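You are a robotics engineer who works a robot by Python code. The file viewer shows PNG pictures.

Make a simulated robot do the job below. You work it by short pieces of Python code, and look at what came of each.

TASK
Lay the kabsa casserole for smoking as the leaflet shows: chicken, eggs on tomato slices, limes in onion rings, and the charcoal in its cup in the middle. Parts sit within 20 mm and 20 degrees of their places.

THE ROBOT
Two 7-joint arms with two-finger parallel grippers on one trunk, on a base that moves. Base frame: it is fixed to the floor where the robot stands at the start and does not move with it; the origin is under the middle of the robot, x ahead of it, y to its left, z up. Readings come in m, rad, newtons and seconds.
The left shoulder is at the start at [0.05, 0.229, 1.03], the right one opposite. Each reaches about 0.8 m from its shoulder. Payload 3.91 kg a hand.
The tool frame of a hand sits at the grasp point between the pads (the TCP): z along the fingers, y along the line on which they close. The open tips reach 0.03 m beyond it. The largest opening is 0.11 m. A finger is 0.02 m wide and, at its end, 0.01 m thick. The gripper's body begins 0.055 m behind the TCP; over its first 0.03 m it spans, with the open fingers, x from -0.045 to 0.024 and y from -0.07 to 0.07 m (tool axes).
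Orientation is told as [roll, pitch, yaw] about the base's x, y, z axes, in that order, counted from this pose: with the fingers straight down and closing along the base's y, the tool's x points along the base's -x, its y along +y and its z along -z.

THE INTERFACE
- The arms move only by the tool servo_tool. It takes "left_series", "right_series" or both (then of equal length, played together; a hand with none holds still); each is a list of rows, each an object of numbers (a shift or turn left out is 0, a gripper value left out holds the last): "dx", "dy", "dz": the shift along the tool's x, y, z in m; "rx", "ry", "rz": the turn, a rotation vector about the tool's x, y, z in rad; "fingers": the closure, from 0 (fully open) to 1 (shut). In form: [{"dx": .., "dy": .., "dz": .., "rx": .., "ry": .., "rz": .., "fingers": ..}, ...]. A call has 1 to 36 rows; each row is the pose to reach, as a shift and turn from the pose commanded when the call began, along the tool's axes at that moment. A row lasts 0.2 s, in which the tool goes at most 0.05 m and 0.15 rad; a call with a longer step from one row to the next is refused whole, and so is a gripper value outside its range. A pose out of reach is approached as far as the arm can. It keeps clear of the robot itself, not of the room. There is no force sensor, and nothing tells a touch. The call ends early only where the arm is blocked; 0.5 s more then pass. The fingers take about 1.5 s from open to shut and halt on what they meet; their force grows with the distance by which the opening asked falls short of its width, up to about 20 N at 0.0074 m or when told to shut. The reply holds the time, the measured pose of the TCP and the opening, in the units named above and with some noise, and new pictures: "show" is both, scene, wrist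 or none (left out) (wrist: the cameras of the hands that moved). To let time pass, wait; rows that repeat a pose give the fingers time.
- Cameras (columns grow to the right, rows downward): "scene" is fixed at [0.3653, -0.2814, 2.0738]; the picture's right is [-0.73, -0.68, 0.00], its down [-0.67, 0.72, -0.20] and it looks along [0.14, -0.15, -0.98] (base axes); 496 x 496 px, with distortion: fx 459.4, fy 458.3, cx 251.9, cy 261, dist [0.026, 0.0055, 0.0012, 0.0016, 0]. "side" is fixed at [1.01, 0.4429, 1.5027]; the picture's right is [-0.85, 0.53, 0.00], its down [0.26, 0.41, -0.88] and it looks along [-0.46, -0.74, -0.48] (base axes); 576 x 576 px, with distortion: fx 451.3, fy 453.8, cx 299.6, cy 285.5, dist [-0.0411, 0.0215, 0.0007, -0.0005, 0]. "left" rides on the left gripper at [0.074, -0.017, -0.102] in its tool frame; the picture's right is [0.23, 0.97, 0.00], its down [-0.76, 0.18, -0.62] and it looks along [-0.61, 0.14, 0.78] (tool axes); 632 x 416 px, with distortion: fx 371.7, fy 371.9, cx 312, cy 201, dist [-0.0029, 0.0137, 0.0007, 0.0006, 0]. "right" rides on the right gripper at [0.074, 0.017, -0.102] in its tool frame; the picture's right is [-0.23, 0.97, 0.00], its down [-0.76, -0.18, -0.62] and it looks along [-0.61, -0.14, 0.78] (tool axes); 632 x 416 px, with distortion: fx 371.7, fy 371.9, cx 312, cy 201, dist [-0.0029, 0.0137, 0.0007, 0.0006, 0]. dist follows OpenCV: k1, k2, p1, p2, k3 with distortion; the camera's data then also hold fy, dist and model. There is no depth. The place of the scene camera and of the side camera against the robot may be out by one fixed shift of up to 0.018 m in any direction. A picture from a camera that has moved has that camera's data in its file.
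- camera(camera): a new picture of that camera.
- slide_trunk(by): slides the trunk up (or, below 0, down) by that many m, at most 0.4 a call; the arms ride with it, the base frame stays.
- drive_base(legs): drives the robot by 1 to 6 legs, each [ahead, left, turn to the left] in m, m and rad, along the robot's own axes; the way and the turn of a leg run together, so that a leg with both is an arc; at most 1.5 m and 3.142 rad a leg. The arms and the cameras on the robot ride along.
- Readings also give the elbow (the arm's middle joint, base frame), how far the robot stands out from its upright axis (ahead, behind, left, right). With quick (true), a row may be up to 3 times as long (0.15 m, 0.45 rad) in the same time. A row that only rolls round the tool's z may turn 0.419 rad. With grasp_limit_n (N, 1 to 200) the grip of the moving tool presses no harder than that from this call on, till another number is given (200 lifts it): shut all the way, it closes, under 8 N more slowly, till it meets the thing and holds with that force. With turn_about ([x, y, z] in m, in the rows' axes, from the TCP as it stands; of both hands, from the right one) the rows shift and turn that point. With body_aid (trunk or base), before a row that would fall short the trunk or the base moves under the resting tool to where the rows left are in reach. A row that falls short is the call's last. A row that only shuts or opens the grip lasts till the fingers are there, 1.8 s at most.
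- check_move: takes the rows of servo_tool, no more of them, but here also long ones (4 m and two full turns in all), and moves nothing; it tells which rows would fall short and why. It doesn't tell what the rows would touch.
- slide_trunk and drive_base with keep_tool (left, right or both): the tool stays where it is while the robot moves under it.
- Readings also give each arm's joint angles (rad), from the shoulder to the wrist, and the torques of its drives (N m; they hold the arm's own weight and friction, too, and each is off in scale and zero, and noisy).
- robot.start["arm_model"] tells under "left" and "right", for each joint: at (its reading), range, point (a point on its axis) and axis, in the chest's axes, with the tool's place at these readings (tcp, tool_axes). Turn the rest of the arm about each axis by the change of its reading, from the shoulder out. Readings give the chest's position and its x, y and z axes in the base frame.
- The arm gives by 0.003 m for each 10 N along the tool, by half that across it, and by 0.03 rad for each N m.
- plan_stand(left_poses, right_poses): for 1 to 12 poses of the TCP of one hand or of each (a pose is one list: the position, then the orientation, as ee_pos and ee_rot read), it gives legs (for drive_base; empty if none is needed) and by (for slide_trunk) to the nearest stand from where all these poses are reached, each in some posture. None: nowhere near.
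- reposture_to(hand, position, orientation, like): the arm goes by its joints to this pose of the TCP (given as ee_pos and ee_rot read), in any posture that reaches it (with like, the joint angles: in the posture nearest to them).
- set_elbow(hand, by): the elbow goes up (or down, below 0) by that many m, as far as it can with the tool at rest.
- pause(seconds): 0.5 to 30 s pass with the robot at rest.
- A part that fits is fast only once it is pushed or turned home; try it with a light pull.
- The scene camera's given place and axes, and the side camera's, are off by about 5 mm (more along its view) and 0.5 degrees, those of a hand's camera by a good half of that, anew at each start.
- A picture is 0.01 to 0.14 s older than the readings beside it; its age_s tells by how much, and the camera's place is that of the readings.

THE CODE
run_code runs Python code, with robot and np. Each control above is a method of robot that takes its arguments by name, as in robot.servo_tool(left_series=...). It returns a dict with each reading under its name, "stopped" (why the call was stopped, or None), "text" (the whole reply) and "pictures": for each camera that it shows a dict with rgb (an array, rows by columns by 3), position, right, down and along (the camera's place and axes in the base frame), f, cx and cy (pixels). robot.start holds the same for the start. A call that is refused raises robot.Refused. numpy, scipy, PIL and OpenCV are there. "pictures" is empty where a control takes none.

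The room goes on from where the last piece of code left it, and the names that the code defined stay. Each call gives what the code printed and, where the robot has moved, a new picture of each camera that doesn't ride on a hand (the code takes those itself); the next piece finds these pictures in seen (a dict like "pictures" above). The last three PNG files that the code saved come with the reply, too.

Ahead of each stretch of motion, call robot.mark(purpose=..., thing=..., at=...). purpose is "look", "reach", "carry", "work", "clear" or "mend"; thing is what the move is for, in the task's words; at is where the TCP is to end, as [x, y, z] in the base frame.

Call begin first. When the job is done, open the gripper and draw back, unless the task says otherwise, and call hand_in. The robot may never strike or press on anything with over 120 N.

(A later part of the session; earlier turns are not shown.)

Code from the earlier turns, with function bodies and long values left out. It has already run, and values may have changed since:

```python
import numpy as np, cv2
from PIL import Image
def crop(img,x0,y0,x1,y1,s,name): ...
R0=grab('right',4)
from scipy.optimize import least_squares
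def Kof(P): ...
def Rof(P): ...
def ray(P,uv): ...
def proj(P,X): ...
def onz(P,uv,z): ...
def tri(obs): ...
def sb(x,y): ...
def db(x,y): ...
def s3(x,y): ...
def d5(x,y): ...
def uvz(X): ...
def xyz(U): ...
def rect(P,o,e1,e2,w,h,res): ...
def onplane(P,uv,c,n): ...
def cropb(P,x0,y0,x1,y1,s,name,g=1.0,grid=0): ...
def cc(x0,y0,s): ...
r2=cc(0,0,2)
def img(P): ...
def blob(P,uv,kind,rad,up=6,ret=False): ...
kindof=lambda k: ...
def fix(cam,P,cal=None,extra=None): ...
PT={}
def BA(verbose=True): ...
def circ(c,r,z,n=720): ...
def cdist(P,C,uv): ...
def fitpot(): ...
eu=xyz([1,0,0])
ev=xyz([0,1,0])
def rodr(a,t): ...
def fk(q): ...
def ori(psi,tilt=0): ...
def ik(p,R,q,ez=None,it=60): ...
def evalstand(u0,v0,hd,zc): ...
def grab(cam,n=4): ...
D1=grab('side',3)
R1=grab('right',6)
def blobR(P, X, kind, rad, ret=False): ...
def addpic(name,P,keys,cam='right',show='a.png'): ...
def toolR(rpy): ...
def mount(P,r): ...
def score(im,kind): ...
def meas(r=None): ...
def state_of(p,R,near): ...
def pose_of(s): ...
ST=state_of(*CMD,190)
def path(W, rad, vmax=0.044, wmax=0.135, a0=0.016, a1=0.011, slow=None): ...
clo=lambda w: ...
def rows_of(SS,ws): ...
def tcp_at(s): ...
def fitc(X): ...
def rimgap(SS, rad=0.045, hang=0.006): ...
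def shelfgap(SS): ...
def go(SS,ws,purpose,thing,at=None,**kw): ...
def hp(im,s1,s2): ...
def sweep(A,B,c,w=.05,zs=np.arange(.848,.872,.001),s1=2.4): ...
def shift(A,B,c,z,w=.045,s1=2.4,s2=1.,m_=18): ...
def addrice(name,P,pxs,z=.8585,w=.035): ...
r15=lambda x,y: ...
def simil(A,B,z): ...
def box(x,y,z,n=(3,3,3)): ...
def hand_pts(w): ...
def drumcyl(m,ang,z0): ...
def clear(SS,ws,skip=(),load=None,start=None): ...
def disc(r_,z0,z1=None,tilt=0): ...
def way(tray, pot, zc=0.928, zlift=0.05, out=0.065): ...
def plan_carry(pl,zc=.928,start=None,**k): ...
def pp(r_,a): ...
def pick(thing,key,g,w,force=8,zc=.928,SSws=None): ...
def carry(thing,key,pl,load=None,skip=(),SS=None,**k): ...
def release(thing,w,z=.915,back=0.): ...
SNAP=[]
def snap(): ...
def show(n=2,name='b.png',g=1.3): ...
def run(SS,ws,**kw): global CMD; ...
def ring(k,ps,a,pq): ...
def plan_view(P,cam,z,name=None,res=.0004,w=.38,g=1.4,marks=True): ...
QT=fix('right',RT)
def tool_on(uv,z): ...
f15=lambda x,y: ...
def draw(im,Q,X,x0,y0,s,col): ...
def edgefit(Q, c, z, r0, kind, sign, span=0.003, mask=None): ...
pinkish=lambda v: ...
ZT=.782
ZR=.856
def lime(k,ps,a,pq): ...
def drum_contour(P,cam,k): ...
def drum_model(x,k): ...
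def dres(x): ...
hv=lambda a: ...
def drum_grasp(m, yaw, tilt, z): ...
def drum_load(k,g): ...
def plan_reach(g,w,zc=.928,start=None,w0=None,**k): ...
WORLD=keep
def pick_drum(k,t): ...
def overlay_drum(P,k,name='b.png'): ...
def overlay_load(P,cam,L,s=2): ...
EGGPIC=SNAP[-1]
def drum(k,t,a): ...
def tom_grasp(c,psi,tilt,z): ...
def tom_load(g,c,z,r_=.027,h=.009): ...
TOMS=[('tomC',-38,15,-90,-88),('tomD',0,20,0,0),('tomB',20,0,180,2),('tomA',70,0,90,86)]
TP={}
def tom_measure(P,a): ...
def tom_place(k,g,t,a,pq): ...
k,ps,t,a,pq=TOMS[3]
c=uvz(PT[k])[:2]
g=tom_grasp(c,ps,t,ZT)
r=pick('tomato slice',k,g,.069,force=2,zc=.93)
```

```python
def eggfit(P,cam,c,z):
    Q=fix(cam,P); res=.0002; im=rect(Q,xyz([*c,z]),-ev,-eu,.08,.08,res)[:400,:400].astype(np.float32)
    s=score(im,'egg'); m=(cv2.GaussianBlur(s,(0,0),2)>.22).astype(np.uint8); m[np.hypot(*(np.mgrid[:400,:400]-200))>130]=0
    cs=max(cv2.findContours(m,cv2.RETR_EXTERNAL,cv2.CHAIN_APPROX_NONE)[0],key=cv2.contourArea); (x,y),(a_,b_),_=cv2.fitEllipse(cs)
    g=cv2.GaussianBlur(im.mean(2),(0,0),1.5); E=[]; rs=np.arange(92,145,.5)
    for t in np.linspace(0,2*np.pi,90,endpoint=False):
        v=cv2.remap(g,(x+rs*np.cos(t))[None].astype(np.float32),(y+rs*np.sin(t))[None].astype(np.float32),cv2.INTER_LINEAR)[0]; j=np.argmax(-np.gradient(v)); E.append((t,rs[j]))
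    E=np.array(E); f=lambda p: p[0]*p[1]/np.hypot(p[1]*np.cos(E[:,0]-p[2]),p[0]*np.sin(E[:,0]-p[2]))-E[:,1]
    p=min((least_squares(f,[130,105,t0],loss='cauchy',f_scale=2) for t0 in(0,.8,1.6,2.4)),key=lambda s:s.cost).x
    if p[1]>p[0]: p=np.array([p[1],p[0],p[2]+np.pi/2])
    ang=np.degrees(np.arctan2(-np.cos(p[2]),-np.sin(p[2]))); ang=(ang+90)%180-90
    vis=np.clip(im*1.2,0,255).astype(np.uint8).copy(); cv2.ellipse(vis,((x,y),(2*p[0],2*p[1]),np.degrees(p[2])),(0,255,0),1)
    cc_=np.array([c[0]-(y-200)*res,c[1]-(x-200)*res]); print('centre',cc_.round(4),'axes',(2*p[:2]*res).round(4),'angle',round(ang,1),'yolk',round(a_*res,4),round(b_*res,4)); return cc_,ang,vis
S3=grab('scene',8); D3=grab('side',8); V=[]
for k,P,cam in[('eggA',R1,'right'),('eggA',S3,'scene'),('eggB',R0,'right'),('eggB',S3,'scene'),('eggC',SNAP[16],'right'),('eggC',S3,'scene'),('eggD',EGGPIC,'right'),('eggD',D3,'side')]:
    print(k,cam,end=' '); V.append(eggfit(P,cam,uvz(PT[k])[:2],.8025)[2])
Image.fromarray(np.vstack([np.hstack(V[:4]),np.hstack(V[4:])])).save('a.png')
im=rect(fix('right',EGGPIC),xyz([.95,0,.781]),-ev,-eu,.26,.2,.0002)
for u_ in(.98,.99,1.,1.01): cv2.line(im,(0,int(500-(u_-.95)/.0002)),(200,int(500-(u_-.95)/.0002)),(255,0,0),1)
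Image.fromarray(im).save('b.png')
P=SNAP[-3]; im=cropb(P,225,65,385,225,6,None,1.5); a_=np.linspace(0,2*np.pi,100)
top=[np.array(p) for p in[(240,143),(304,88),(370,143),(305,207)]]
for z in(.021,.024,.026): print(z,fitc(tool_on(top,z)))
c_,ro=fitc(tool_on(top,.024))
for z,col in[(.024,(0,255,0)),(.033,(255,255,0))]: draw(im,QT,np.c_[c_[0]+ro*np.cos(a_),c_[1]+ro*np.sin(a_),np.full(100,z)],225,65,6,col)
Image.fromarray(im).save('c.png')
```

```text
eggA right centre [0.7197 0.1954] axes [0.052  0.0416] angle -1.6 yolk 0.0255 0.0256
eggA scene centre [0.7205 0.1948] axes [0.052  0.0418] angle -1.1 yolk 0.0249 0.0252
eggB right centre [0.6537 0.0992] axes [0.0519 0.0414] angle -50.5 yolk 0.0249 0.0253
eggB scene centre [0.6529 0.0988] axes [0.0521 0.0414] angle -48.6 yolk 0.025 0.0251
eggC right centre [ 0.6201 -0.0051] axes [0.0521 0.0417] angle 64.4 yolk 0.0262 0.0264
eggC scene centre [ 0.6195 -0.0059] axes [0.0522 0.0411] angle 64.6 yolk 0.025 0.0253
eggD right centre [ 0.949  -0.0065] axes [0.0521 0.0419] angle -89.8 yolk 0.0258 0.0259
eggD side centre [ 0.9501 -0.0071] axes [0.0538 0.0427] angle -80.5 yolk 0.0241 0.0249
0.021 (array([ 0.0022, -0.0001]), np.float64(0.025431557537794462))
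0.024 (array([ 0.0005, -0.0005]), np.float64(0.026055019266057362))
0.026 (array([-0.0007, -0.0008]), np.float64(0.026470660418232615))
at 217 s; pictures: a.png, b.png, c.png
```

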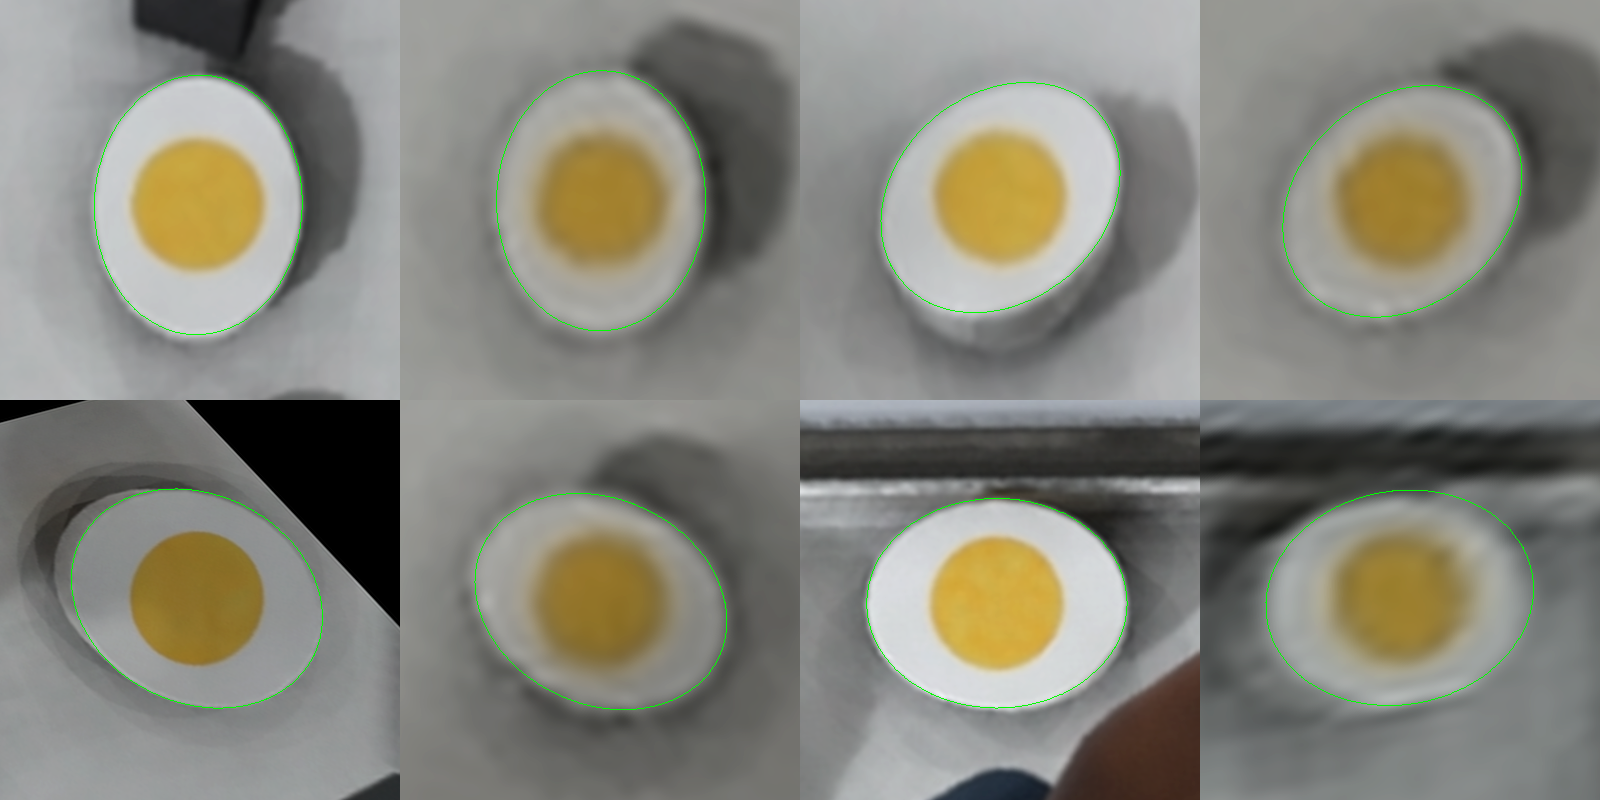

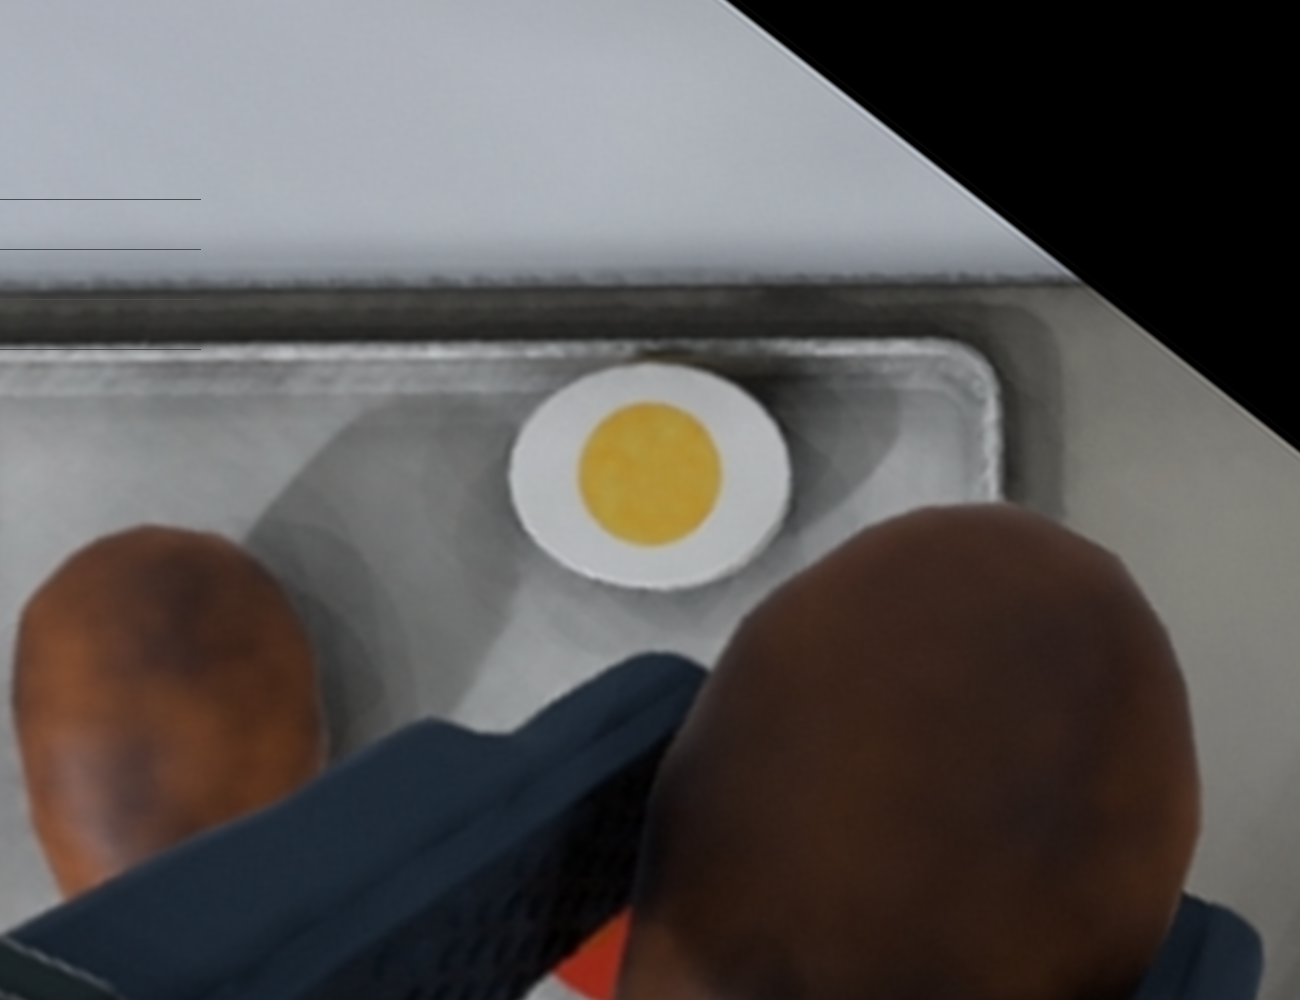

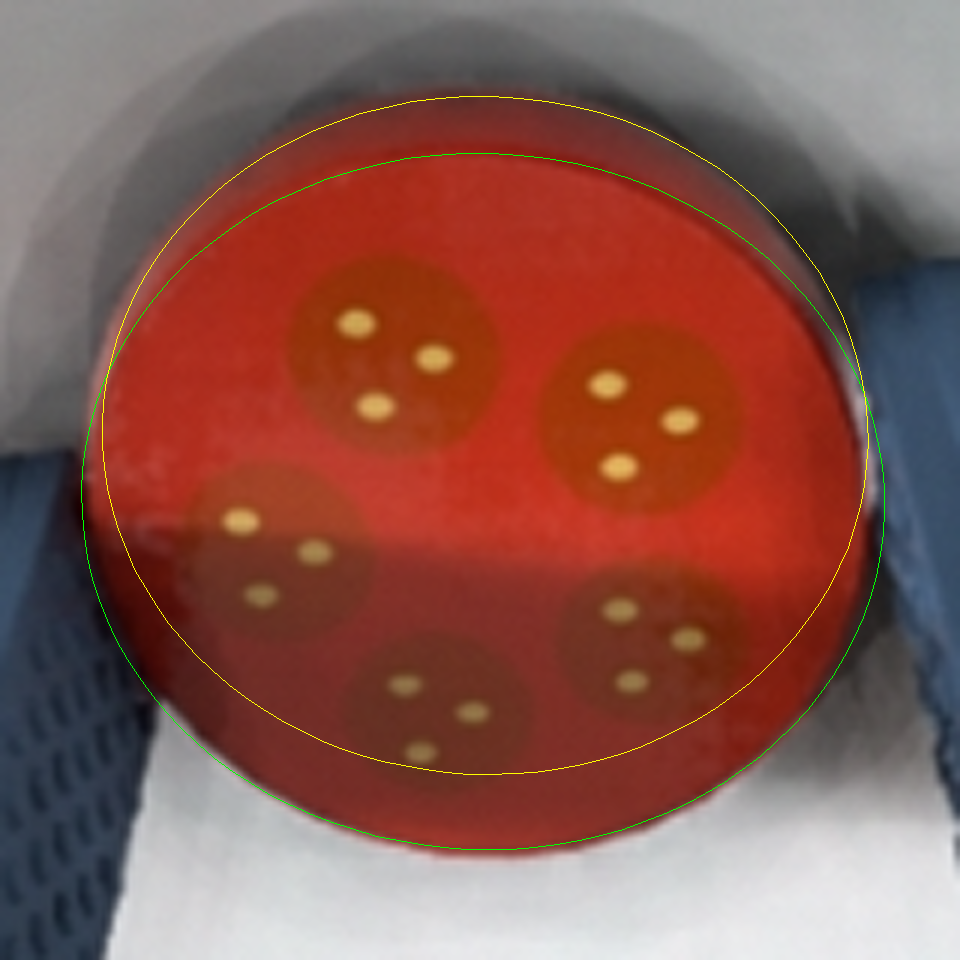

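```python
EG={'eggA':(np.array([.720,.1952]),-1.4),'eggB':(np.array([.6532,.099]),-49.5),'eggC':(np.array([.6198,-.0055]),64.5),'eggD':(np.array([.9492,-.0066]),-89.8)}
def egg_grasp(c,psi,tilt,z):
    t=np.radians(tilt); return np.r_[c+hv(psi)*(.007*np.sin(t)),z+.020-.009*np.cos(t),psi,tilt]
def egg_load(g,c,ang,z):
    p,R=pose_of(g); a=np.linspace(0,2*np.pi,17); X=[]
    for s_,h_ in[(1,.02),(.85,.009),(.4,0)]:
        xy=c+np.outer(.026*s_*np.cos(a),hv(ang))+np.outer(.021*s_*np.sin(a),hv(ang+90)); X.append(np.c_[xy,np.full(17,z+h_)])
    return (xyz(np.vstack(X))-p)@R
TK={-90:'tomC',0:'tomD',180:'tomB',90:'tomA'}
TC={a:(TP[a]+pp(.129,a))/2 for a in TP}; TC[-90]=pp(.129,-90)+[.0005,.0005]; print(TC)
EGGS=[('eggC',0,90,90),('eggA',0,180,0),('eggB',20,0,0)]
s0=ST.copy()
for k,t,a,pq in EGGS:
    c,ps=EG[k]; g=egg_grasp(c,ps,t,ZT); pl=egg_grasp(TC[a],pq,t,ZR+.0097)
    SS,ws=plan_reach(g,.058,start=s0); print(k,'reach',len(SS),clear(SS,ws,[k],start=s0))
    SS=plan_carry(pl,start=g,zc=.934); print('  carry',len(SS),clear(SS,[.054]*len(SS),[k,TK[a]],egg_load(g,c,ps,ZT),start=g)); s0=np.array(pl); s0[2]=.922
k,t,a,pq=EGGS[0]; c,ps=EG[k]; g=egg_grasp(c,ps,t,ZT)
r=pick('egg half',k,g,.057,force=2,zc=.93); snap(); show(1)
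```

```text
{-90: array([ 0.762 , -0.4107]), 0: array([ 0.891 , -0.2818]), 180: array([ 0.6325, -0.2818]), 90: array([ 0.762 , -0.1524])}
eggC reach 11 pot 26@1, trayrim 32@10, drumC 38@0, drumB 40@0, shelf 30
  carry 12 pot 14@10, ringD 19@11, limeD 21@11, drumB 30@10, shelf 25
eggA reach 17 pot 25@1, drumB 39@0, drumC 39@0, eggB 50@16, shelf 28
  carry 18 pot 14@16, drumC 17@11, ringB 18@17, limeC 20@17, shelf 80
eggB reach 15 drumC 18@2, pot 26@2, drumD 40@0, eggA 44@14, shelf 122
  carry 17 pot 14@15, drumB 16@10, ringA 18@16, limeB 21@16, shelf 29
reach clear: pot 26@1, trayrim 32@10, drumC 39@0, drumB 40@0, shelf 30
t 221.8 n 12 tip [ 0.62   -0.0073  0.7931 64.7966  0.1146] err mm [ 0.1 -1.8  0.1] mrad [ 1. -3.  5.] w 0.0413 elbow [ 0.466 -0.255  1.091] q [0.923, 1.491, -1.286, 2.264, -1.845, 1.326, -0.038] chest z 1.1116
at 222 s; pictures: scene, side, b.png
```

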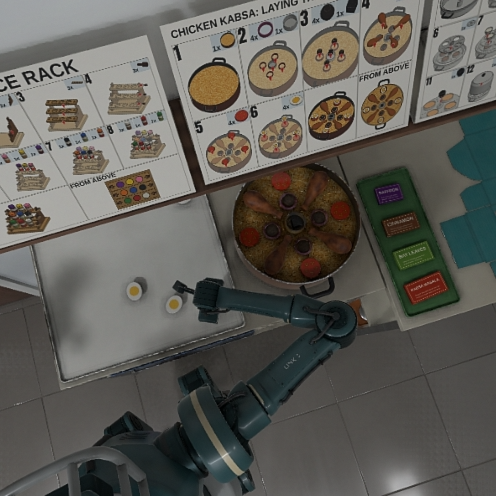

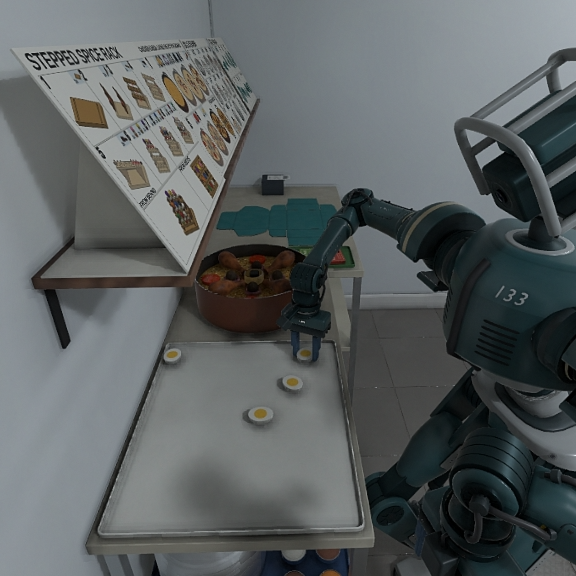

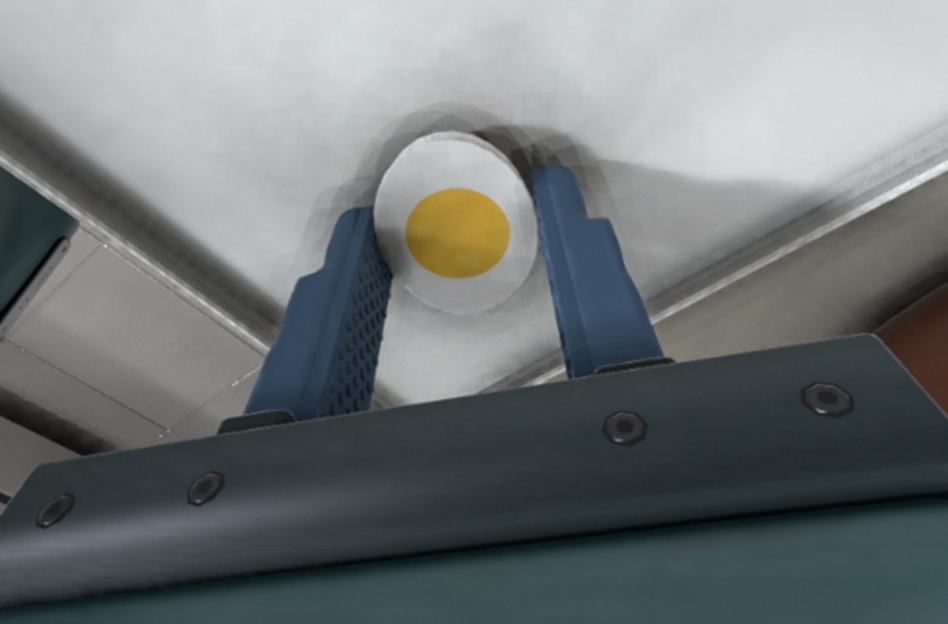

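```python
def egg_place(k,g,t,a,pq):
    c,ps=EG[k]; pl=egg_grasp(TC[a],pq,t,ZR+.0095)
    W,rad=way(ST,pl,.934); SS=path(W,rad,a1=.006)
    r=carry('egg half',k,pl,egg_load(g,c,ps,ZT),[TK[a]],SS=SS); snap(); assert r['right_width']>.036
    release('egg half',.057,.923); P=snap(); WORLD[k]=[(*TC[a],.0265,ZR+.031)]
    cc_,ang,vis=eggfit(P,'right',TC[a],ZR+.0297); print('egg off mm',((cc_-pp(.129,a))*1000).round(1)); return vis
vis=egg_place(k,g,t,a,pq); show(2); Image.fromarray(vis).save('a.png')
```

```text
carry clear: pot 14@10, ringD 19@12, limeD 21@11, trayrim 33@0, shelf 26
t 224.7 n 13 tip [ 0.762  -0.1527  0.8773 89.9514 -0.3438] err mm [-0.2 -0.2  0.8] mrad [-6. -5. -1.] w 0.0414 elbow [ 0.476 -0.252  1.098] q [1.045, 1.468, -1.04, 1.592, -1.628, 1.58, -1.168] chest z 1.1116
t 226.1 n 5 tip [ 0.7615 -0.153   0.9227 89.949  -0.1719] err mm [-0.4 -0.5 -0.3] mrad [-3.  4. -1.] w 0.0573 elbow [ 0.48  -0.249  1.097] q [1.122, 1.452, -0.976, 1.576, -1.621, 1.726, -1.175] chest z 1.1116
centre [ 0.7605 -0.1522] axes [0.0525 0.0417] angle 88.7 yolk 0.0262 0.0263
egg off mm [-1.  1.]
at 226 s; pictures: scene, side, b.png, a.png
```

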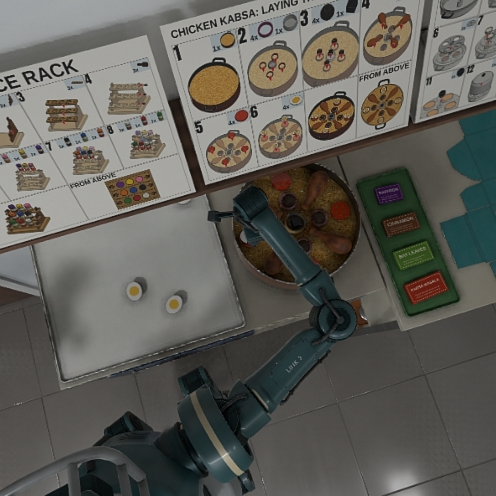

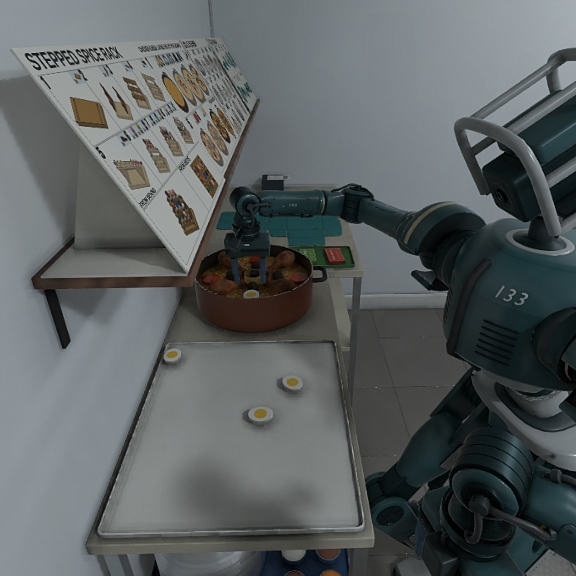

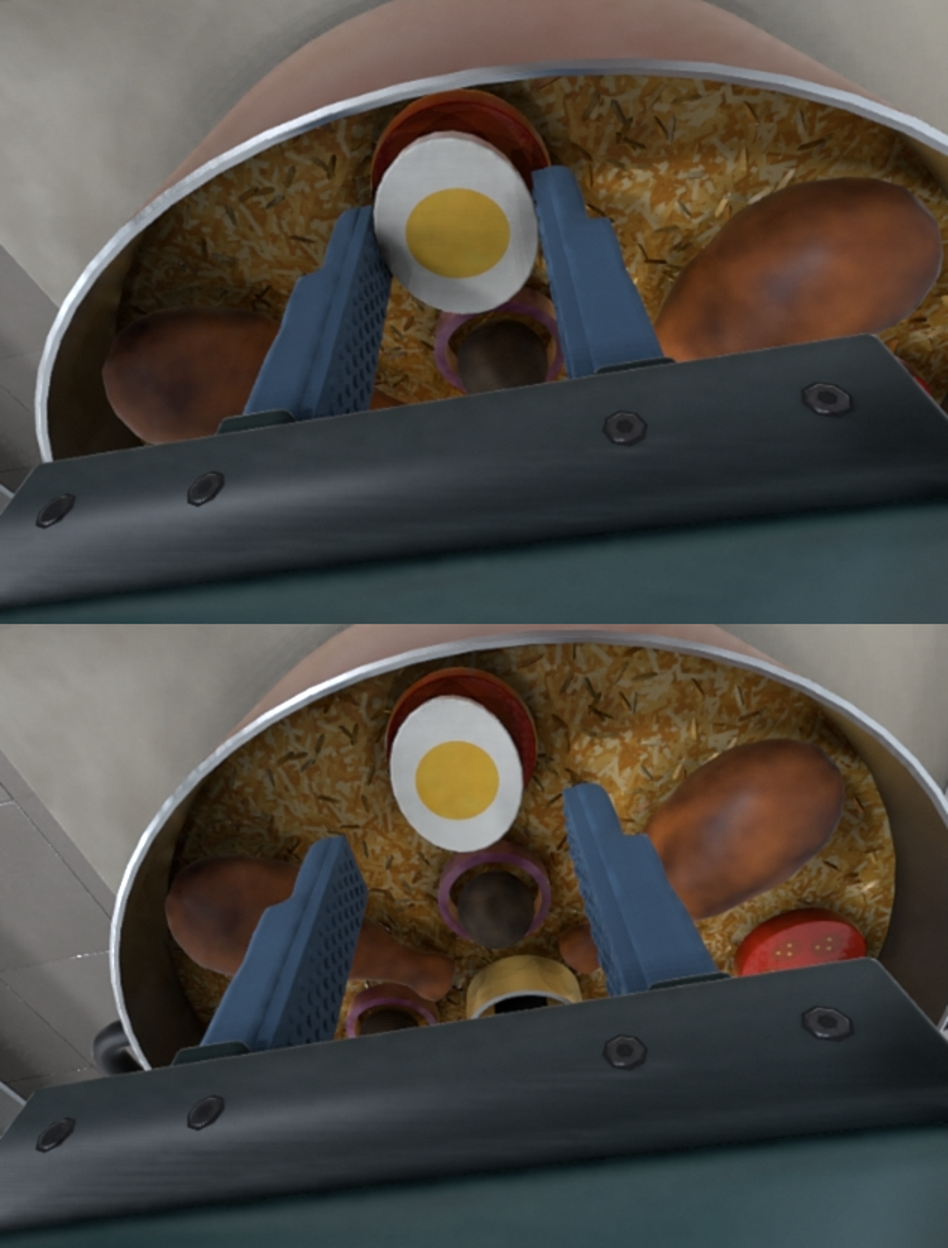

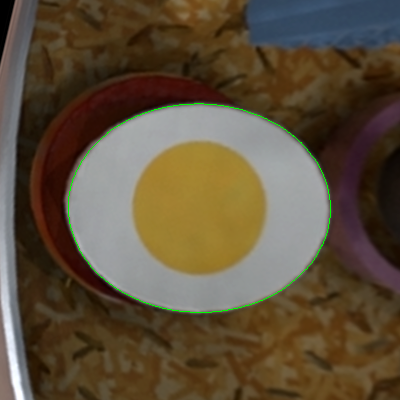

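```python
for k,t,a,pq in EGGS[1:]:
    c,ps=EG[k]; g=egg_grasp(c,ps,t,ZT)
    r=pick('egg half',k,g,.057,force=2,zc=.93); snap(); assert .038<r['right_width']<.044
    egg_place(k,g,t,a,pq)
show(6)
```

```text
reach clear: pot 27@1, eggC 36@0, drumB 39@0, drumC 40@0, shelf 27
t 231.7 n 18 tip [ 0.721   0.1941  0.7927 -1.6765 -0.1719] err mm [ 1.  -1.1 -0.3] mrad [-2.  3. -5.] w 0.0415 elbow [ 0.604 -0.082  0.989] q [1.012, 0.679, -1.148, 1.735, -1.983, 1.684, 1.26] chest z 1.1135
carry clear: pot 14@17, drumC 17@11, ringB 18@18, limeC 20@17, shelf 80
t 235.9 n 19 tip [ 0.6323 -0.2819  0.8769  0.0993  0.1146] err mm [-0.2 -0.1  0.4] mrad [ 0. -2.  2.] w 0.0415 elbow [ 0.344 -0.275  1.178] q [0.977, 1.995, -1.274, 1.737, -1.375, 1.286, 0.04] chest z 1.1093
t 237.5 n 5 tip [ 0.6326 -0.2812  0.9219 -0.0153  0.1146] err mm [ 0.1  0.7 -1.1] mrad [-0. -2. -0.] w 0.0573 elbow [ 0.334 -0.275  1.182] q [1.011, 2.019, -1.162, 1.733, -1.356, 1.429, 0.038] chest z 1.1095
centre [ 0.6322 -0.2825] axes [0.0526 0.0417] angle 0.1 yolk 0.0262 0.0263
egg off mm [-0.3 -0.3]
reach clear: drumC 19@2, pot 27@2, eggA 36@0, drumD 41@0, shelf 122
t 242.8 n 16 tip [  0.6536   0.0977   0.794  -49.3294  20.2827] err mm [-1.2  0.7  0.4] mrad [-5. -2.  3.] w 0.0414 elbow [ 0.581 -0.144  1.015] q [1.066, 0.92, -1.428, 2.201, -2.204, 1.799, 2.395] chest z 1.1134
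carry clear: pot 14@16, drumB 16@10, ringA 18@17, limeB 21@17, shelf 29
t 247.0 n 18 tip [ 0.892  -0.2832  0.8776 -0.1104 19.9389] err mm [-1.4 -1.3  0.6] mrad [ 1.  1. -2.] w 0.0414 elbow [ 0.523 -0.222  1.088] q [1.192, 1.285, -1.119, 0.88, -1.656, 1.223, -0.143] chest z 1.1165
t 249.0 n 5 tip [ 0.895  -0.2816  0.9227 -0.148  19.9962] err mm [ 1.6  0.2 -0.3] mrad [ 2.  0. -3.] w 0.0573 elbow [ 0.524 -0.224  1.098] q [1.297, 1.29, -1.093, 0.89, -1.717, 1.342, -0.138] chest z 1.1165
centre [ 0.8899 -0.2821] axes [0.0522 0.0418] angle 0.8 yolk 0.0263 0.0263
egg off mm [-0.7  0. ]
at 249 s; pictures: scene, side, b.png
```

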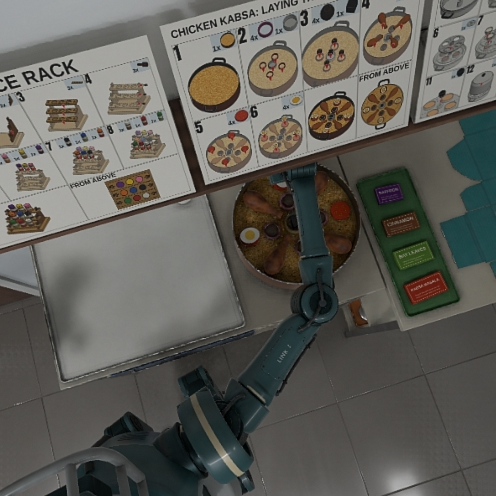

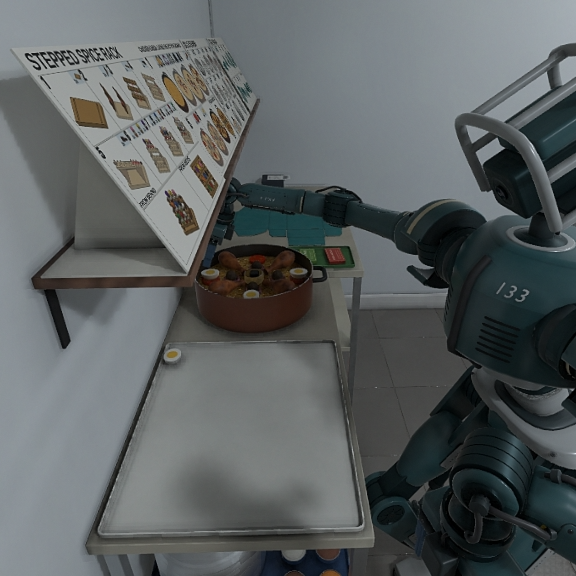

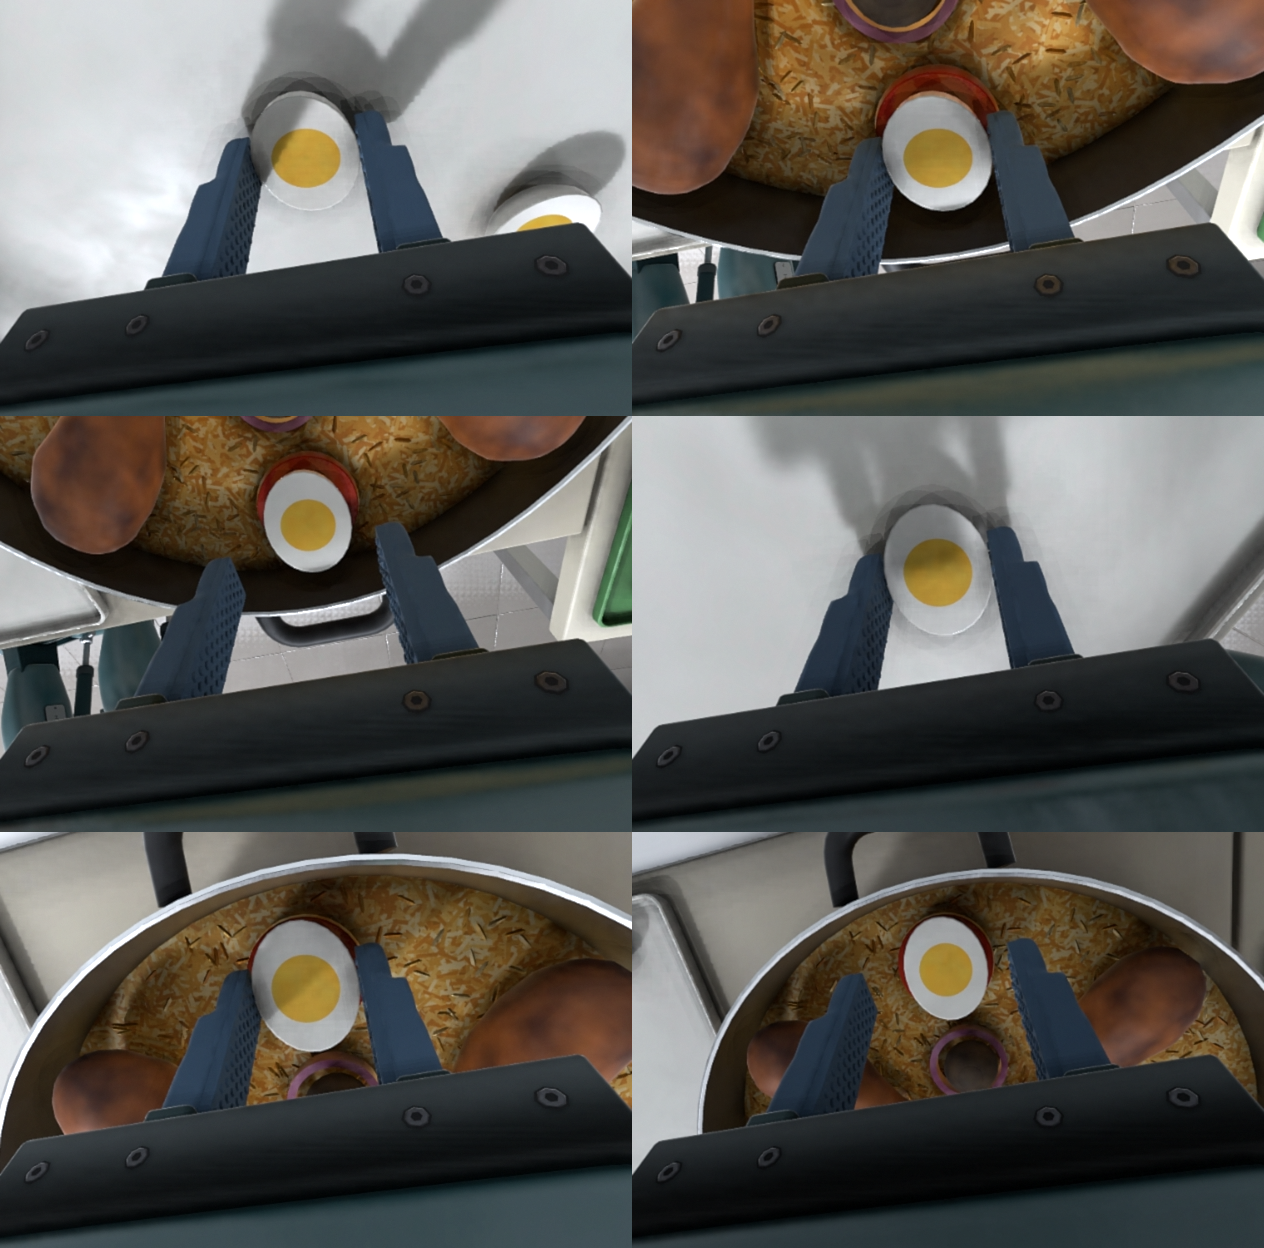

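```python
print('rail corners',tool_on([r2(1165,448),r2(50,618),r2(1264,566),r2(0,690)],-.055))
def tool_x(uv,x):
    d=ray(QT,uv); t=(x-QT['position'][0])/d[:,0]; return QT['position']+d*t[:,None]
print('rail side',tool_x([r2(1165,448),r2(1264,566),r2(50,618),r2(0,690)],.0235))
print('finger step',tool_x([r2(1035,248),r2(1000,247),r2(940,185),r2(1205,424),r2(1232,424)],.01))
# the side picture of the raised hand gives the housing's width
Dq=fix('side',D1); d9=cc(370,165,9)
for nm,px in[('housing right end, top corners',[d9(508,765),d9(655,715)]),('rail end',[d9(490,958),d9(640,905)])]:
    for p_,xx in zip(px,(.3921+.024,.3921-.024)):
        d=ray(Dq,p_)[0]; X=Dq['position']+d*(xx-Dq['position'][0])/d[0]; print(nm,X-[.3921,-.1416,1.044])
def pose_of(s):
    R=ori(s[3],s[4])
    if len(s)>5: R=R@rodr(np.array([1.,0,0]),np.radians(s[5]))
    return xyz(s[:3])-.03*R[:,2],R
def path(W,rad,vmax=.044,wmax=.135,a0=.016,a1=.011):
    W=[np.array(w,float) for w in W]; pts_=[W[0]]
    for i in range(1,len(W)-1):
        a,b,c=W[i-1],W[i],W[i+1]; rr=rad[i-1] if np.ndim(rad) else rad
        la,lc=np.linalg.norm((b-a)[:3])+1e-6,np.linalg.norm((c-b)[:3])+1e-6
        p=b+(a-b)*min(rr/la,.5 if i>1 else .85); q=b+(c-b)*min(rr/lc,.5 if i<len(W)-2 else .85)
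        pts_+=list(np.linspace(pts_[-1],p,25)[1:])+[(1-t)**2*p+2*t*(1-t)*b+t*t*q for t in np.linspace(0,1,25)[1:]]
    pts_+=list(np.linspace(pts_[-1],W[-1],40)[1:]); A=np.array(pts_)
    tcp=np.array([pose_of(s)[0] for s in A]); d=np.diff(A,axis=0)
    ds=np.maximum(np.linalg.norm(np.diff(tcp,axis=0),axis=1),np.radians(np.linalg.norm(d[:,3:],axis=1))*vmax/wmax)+1e-9
    s=np.r_[0,np.cumsum(ds)]; sg=np.linspace(0,s[-1],1500); sm=(sg[1:]+sg[:-1])/2
    v=np.minimum(vmax,np.minimum(np.sqrt(2*a0*sm),np.sqrt(2*a1*(s[-1]-sm))))
    t=np.r_[0,np.cumsum(np.diff(sg)/v)]; n=int(np.ceil(t[-1])); si=np.interp(np.arange(1,n+1)*t[-1]/n,t,sg)
    return np.array([np.interp(si,s,A[:,j]) for j in range(A.shape[1])]).T
ST=np.r_[ST[:5],0.]
def eggD_pose(c,z,psi=-90,t=0,b=12.5,dep=.0092):
    R=pose_of(np.array([0,0,0,psi,t,b]))[1]; return np.r_[np.r_[c,z+.020]+uvz(R[:,2])*dep,psi,t,b]
for psi,t,b in[(-90,0,12.5),(-90,0,14),(-82,12,12),(-78,15,11)]:
    g=eggD_pose(EG['eggD'][0],ZT,psi,t,b); p,R=pose_of(g); H=hand_pts(.052); X=uvz(p+H@R.T); fin=H[:,2]>-.054
    print(psi,t,b,'finger max u',X[fin,0].max().round(4),'body max u',X[~fin,0].max().round(4),'lowest',X[:,2].min().round(4),'wrist',uvz(p-.19*R[:,2]))
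```

```text
rail corners [[ 0.0234  0.0537 -0.055 ]
 [ 0.024  -0.0529 -0.055 ]
 [ 0.0052  0.0659 -0.055 ]
 [ 0.0137 -0.0675 -0.055 ]]
rail side [[ 0.0235  0.0537 -0.0551]
 [ 0.0235  0.0535 -0.0673]
 [ 0.0235 -0.0537 -0.0545]
 [ 0.0235 -0.0534 -0.0626]]
finger step [[ 0.01    0.068   0.0011]
 [ 0.01    0.0638  0.0034]
 [ 0.01    0.0629  0.0283]
 [ 0.01    0.0682 -0.0401]
 [ 0.01    0.0704 -0.0407]]
housing right end, top corners [0.024  0.0544 0.1012]
housing right end, top corners [-0.024   0.0503  0.0996]
rail end [0.024  0.0572 0.058 ]
rail end [-0.024   0.0546  0.0567]
-90 0 12.5 finger max u 0.9868 body max u 0.9865 lowest 0.7852 wrist [ 0.9036 -0.0066  1.0078]
-90 0 14 finger max u 0.9864 body max u 0.9842 lowest 0.7844 wrist [ 0.8982 -0.0066  1.0065]
-82 12 12 finger max u 0.9874 body max u 0.9877 lowest 0.7838 wrist [0.8998 0.0298 1.0037]
-78 15 11 finger max u 0.9876 body max u 0.9881 lowest 0.7841 wrist [0.8987 0.0374 1.0019]
at 249 s; pictures: none, as the robot has not moved
```

```python
cD=EG['eggD'][0]; gD=eggD_pose(cD,ZT,-90,0,13.); zt=np.r_[uvz(pose_of(gD)[1][:,2]),0,0,0]
pre=gD-zt*.035; hi=gD-zt*.11
SS=path([ST,[.893,-.09,.931,-68,5,9],hi,pre],[.05,.04],a1=.01); ws=[.052]*len(SS)
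print(len(SS),clear(SS,ws,['eggD']))
r=go(SS,ws,'reach','egg half',at=gD); P=snap()
cc_,ang,vis=eggfit(P,'right',cD,.802); Image.fromarray(vis).save('a.png'); show(1)
p,R=meas(); print('egg in tool axes',R.T@(xyz([*cc_,.802])-p))
im=rect(fix('right',P),xyz([.95,0,.781]),-ev,-eu,.2,.16,.0002)
for u_ in(.98,.99,1.,1.01): cv2.line(im,(0,int(400-(u_-.95)/.0002)),(200,int(400-(u_-.95)/.0002)),(255,0,0),2)
Image.fromarray(im).save('c.png')
```

```text
17 wall 11@16, drumB 16@5, pot 25@8, eggB 33@0, shelf 25
t 252.8 n 17 tip [  0.9426  -0.007    0.8267 -90.0014   0.1146] err mm [-0.6 -0.3 -0.4] mrad [-2.  7. -0.] w 0.0515 elbow [ 0.61  -0.109  1.043] q [1.204, 0.796, -1.105, 0.976, -1.981, 1.386, 1.986] chest z 1.1165
centre [ 0.9499 -0.0059] axes [0.0542 0.0428] angle 78.6 yolk 0.0261 0.0262
egg in tool axes [-0.0011 -0.0018  0.0557]
at 253 s; pictures: scene, side, a.png, b.png, c.png
```

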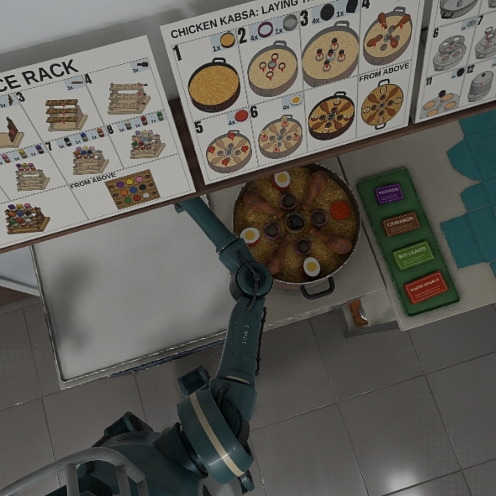

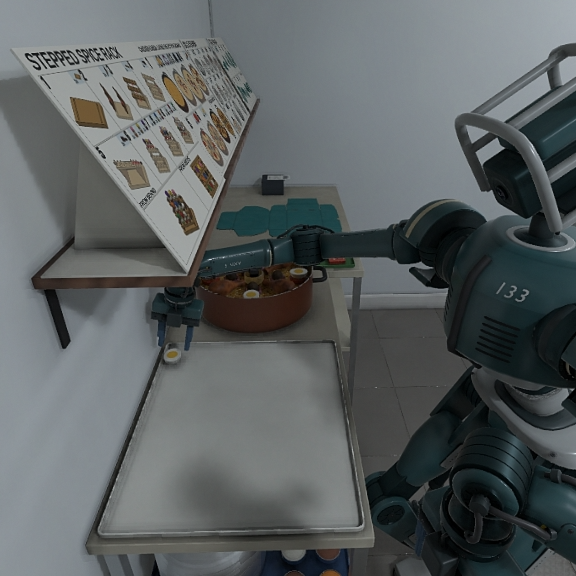

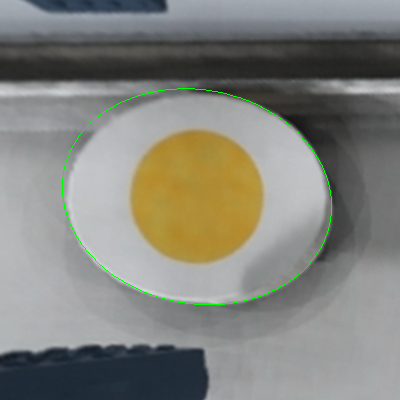

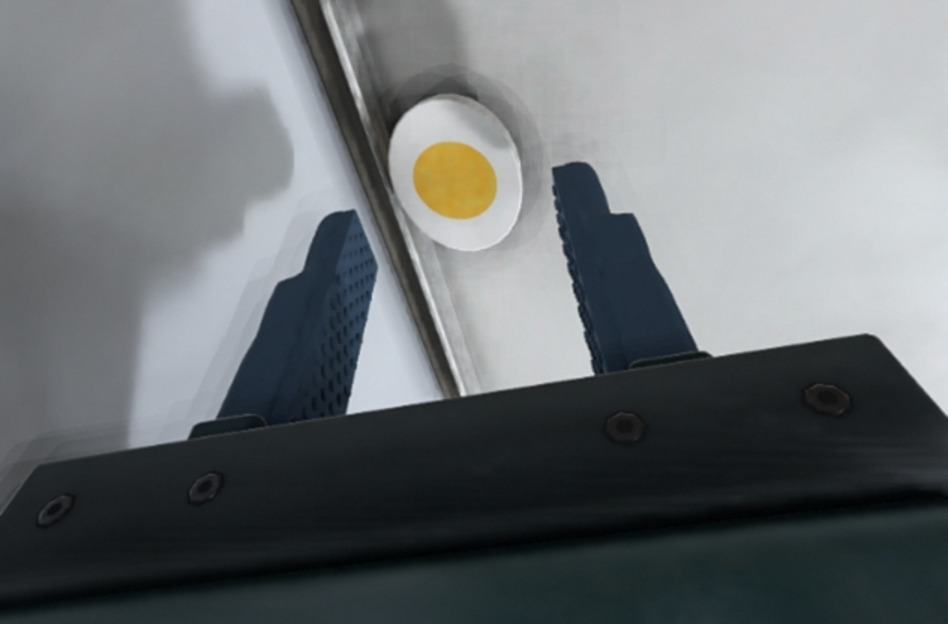

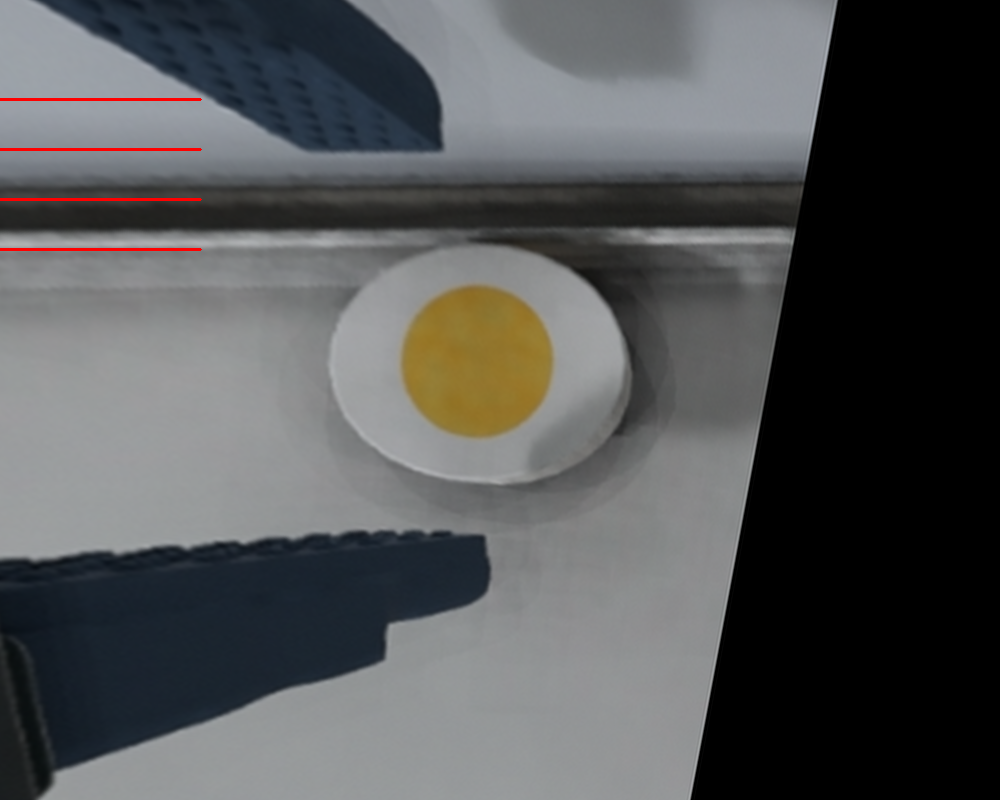

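```python
gD2=gD.copy(); gD2[0]+=.001; gD2[1]+=.0005
SS=path([ST,gD2],.01,a1=.006); print(clear(SS,[.052]*len(SS),['eggD']))
r=run(np.vstack([SS,SS[-1]]),[.052]*len(SS)+[0.],grasp_limit_n=2); P=snap(); show(1)
cc_,ang,vis=eggfit(P,'right',cD,.802); Image.fromarray(vis).save('a.png')
cropb(grab('side',3),135,280,225,375,10,'c.png',1.7)
```

```text
trayrim 0@3, wall 2@3, pot 43@3, drumB 61@3, shelf 136
t 255.0 n 5 tip [  0.952   -0.0072   0.7928 -89.8684  -0.0573] err mm [-0.3 -1.2 -0.3] mrad [ 1. -1.  3.] w 0.0399 elbow [ 0.613 -0.091  1.033] q [1.169, 0.738, -1.114, 0.86, -1.99, 1.299, 1.937] chest z 1.1165
centre [ 0.9497 -0.007 ] axes [0.0517 0.0405] angle 89.9 yolk 0.0259 0.0259
at 255 s; pictures: scene, side, b.png, a.png, c.png
```

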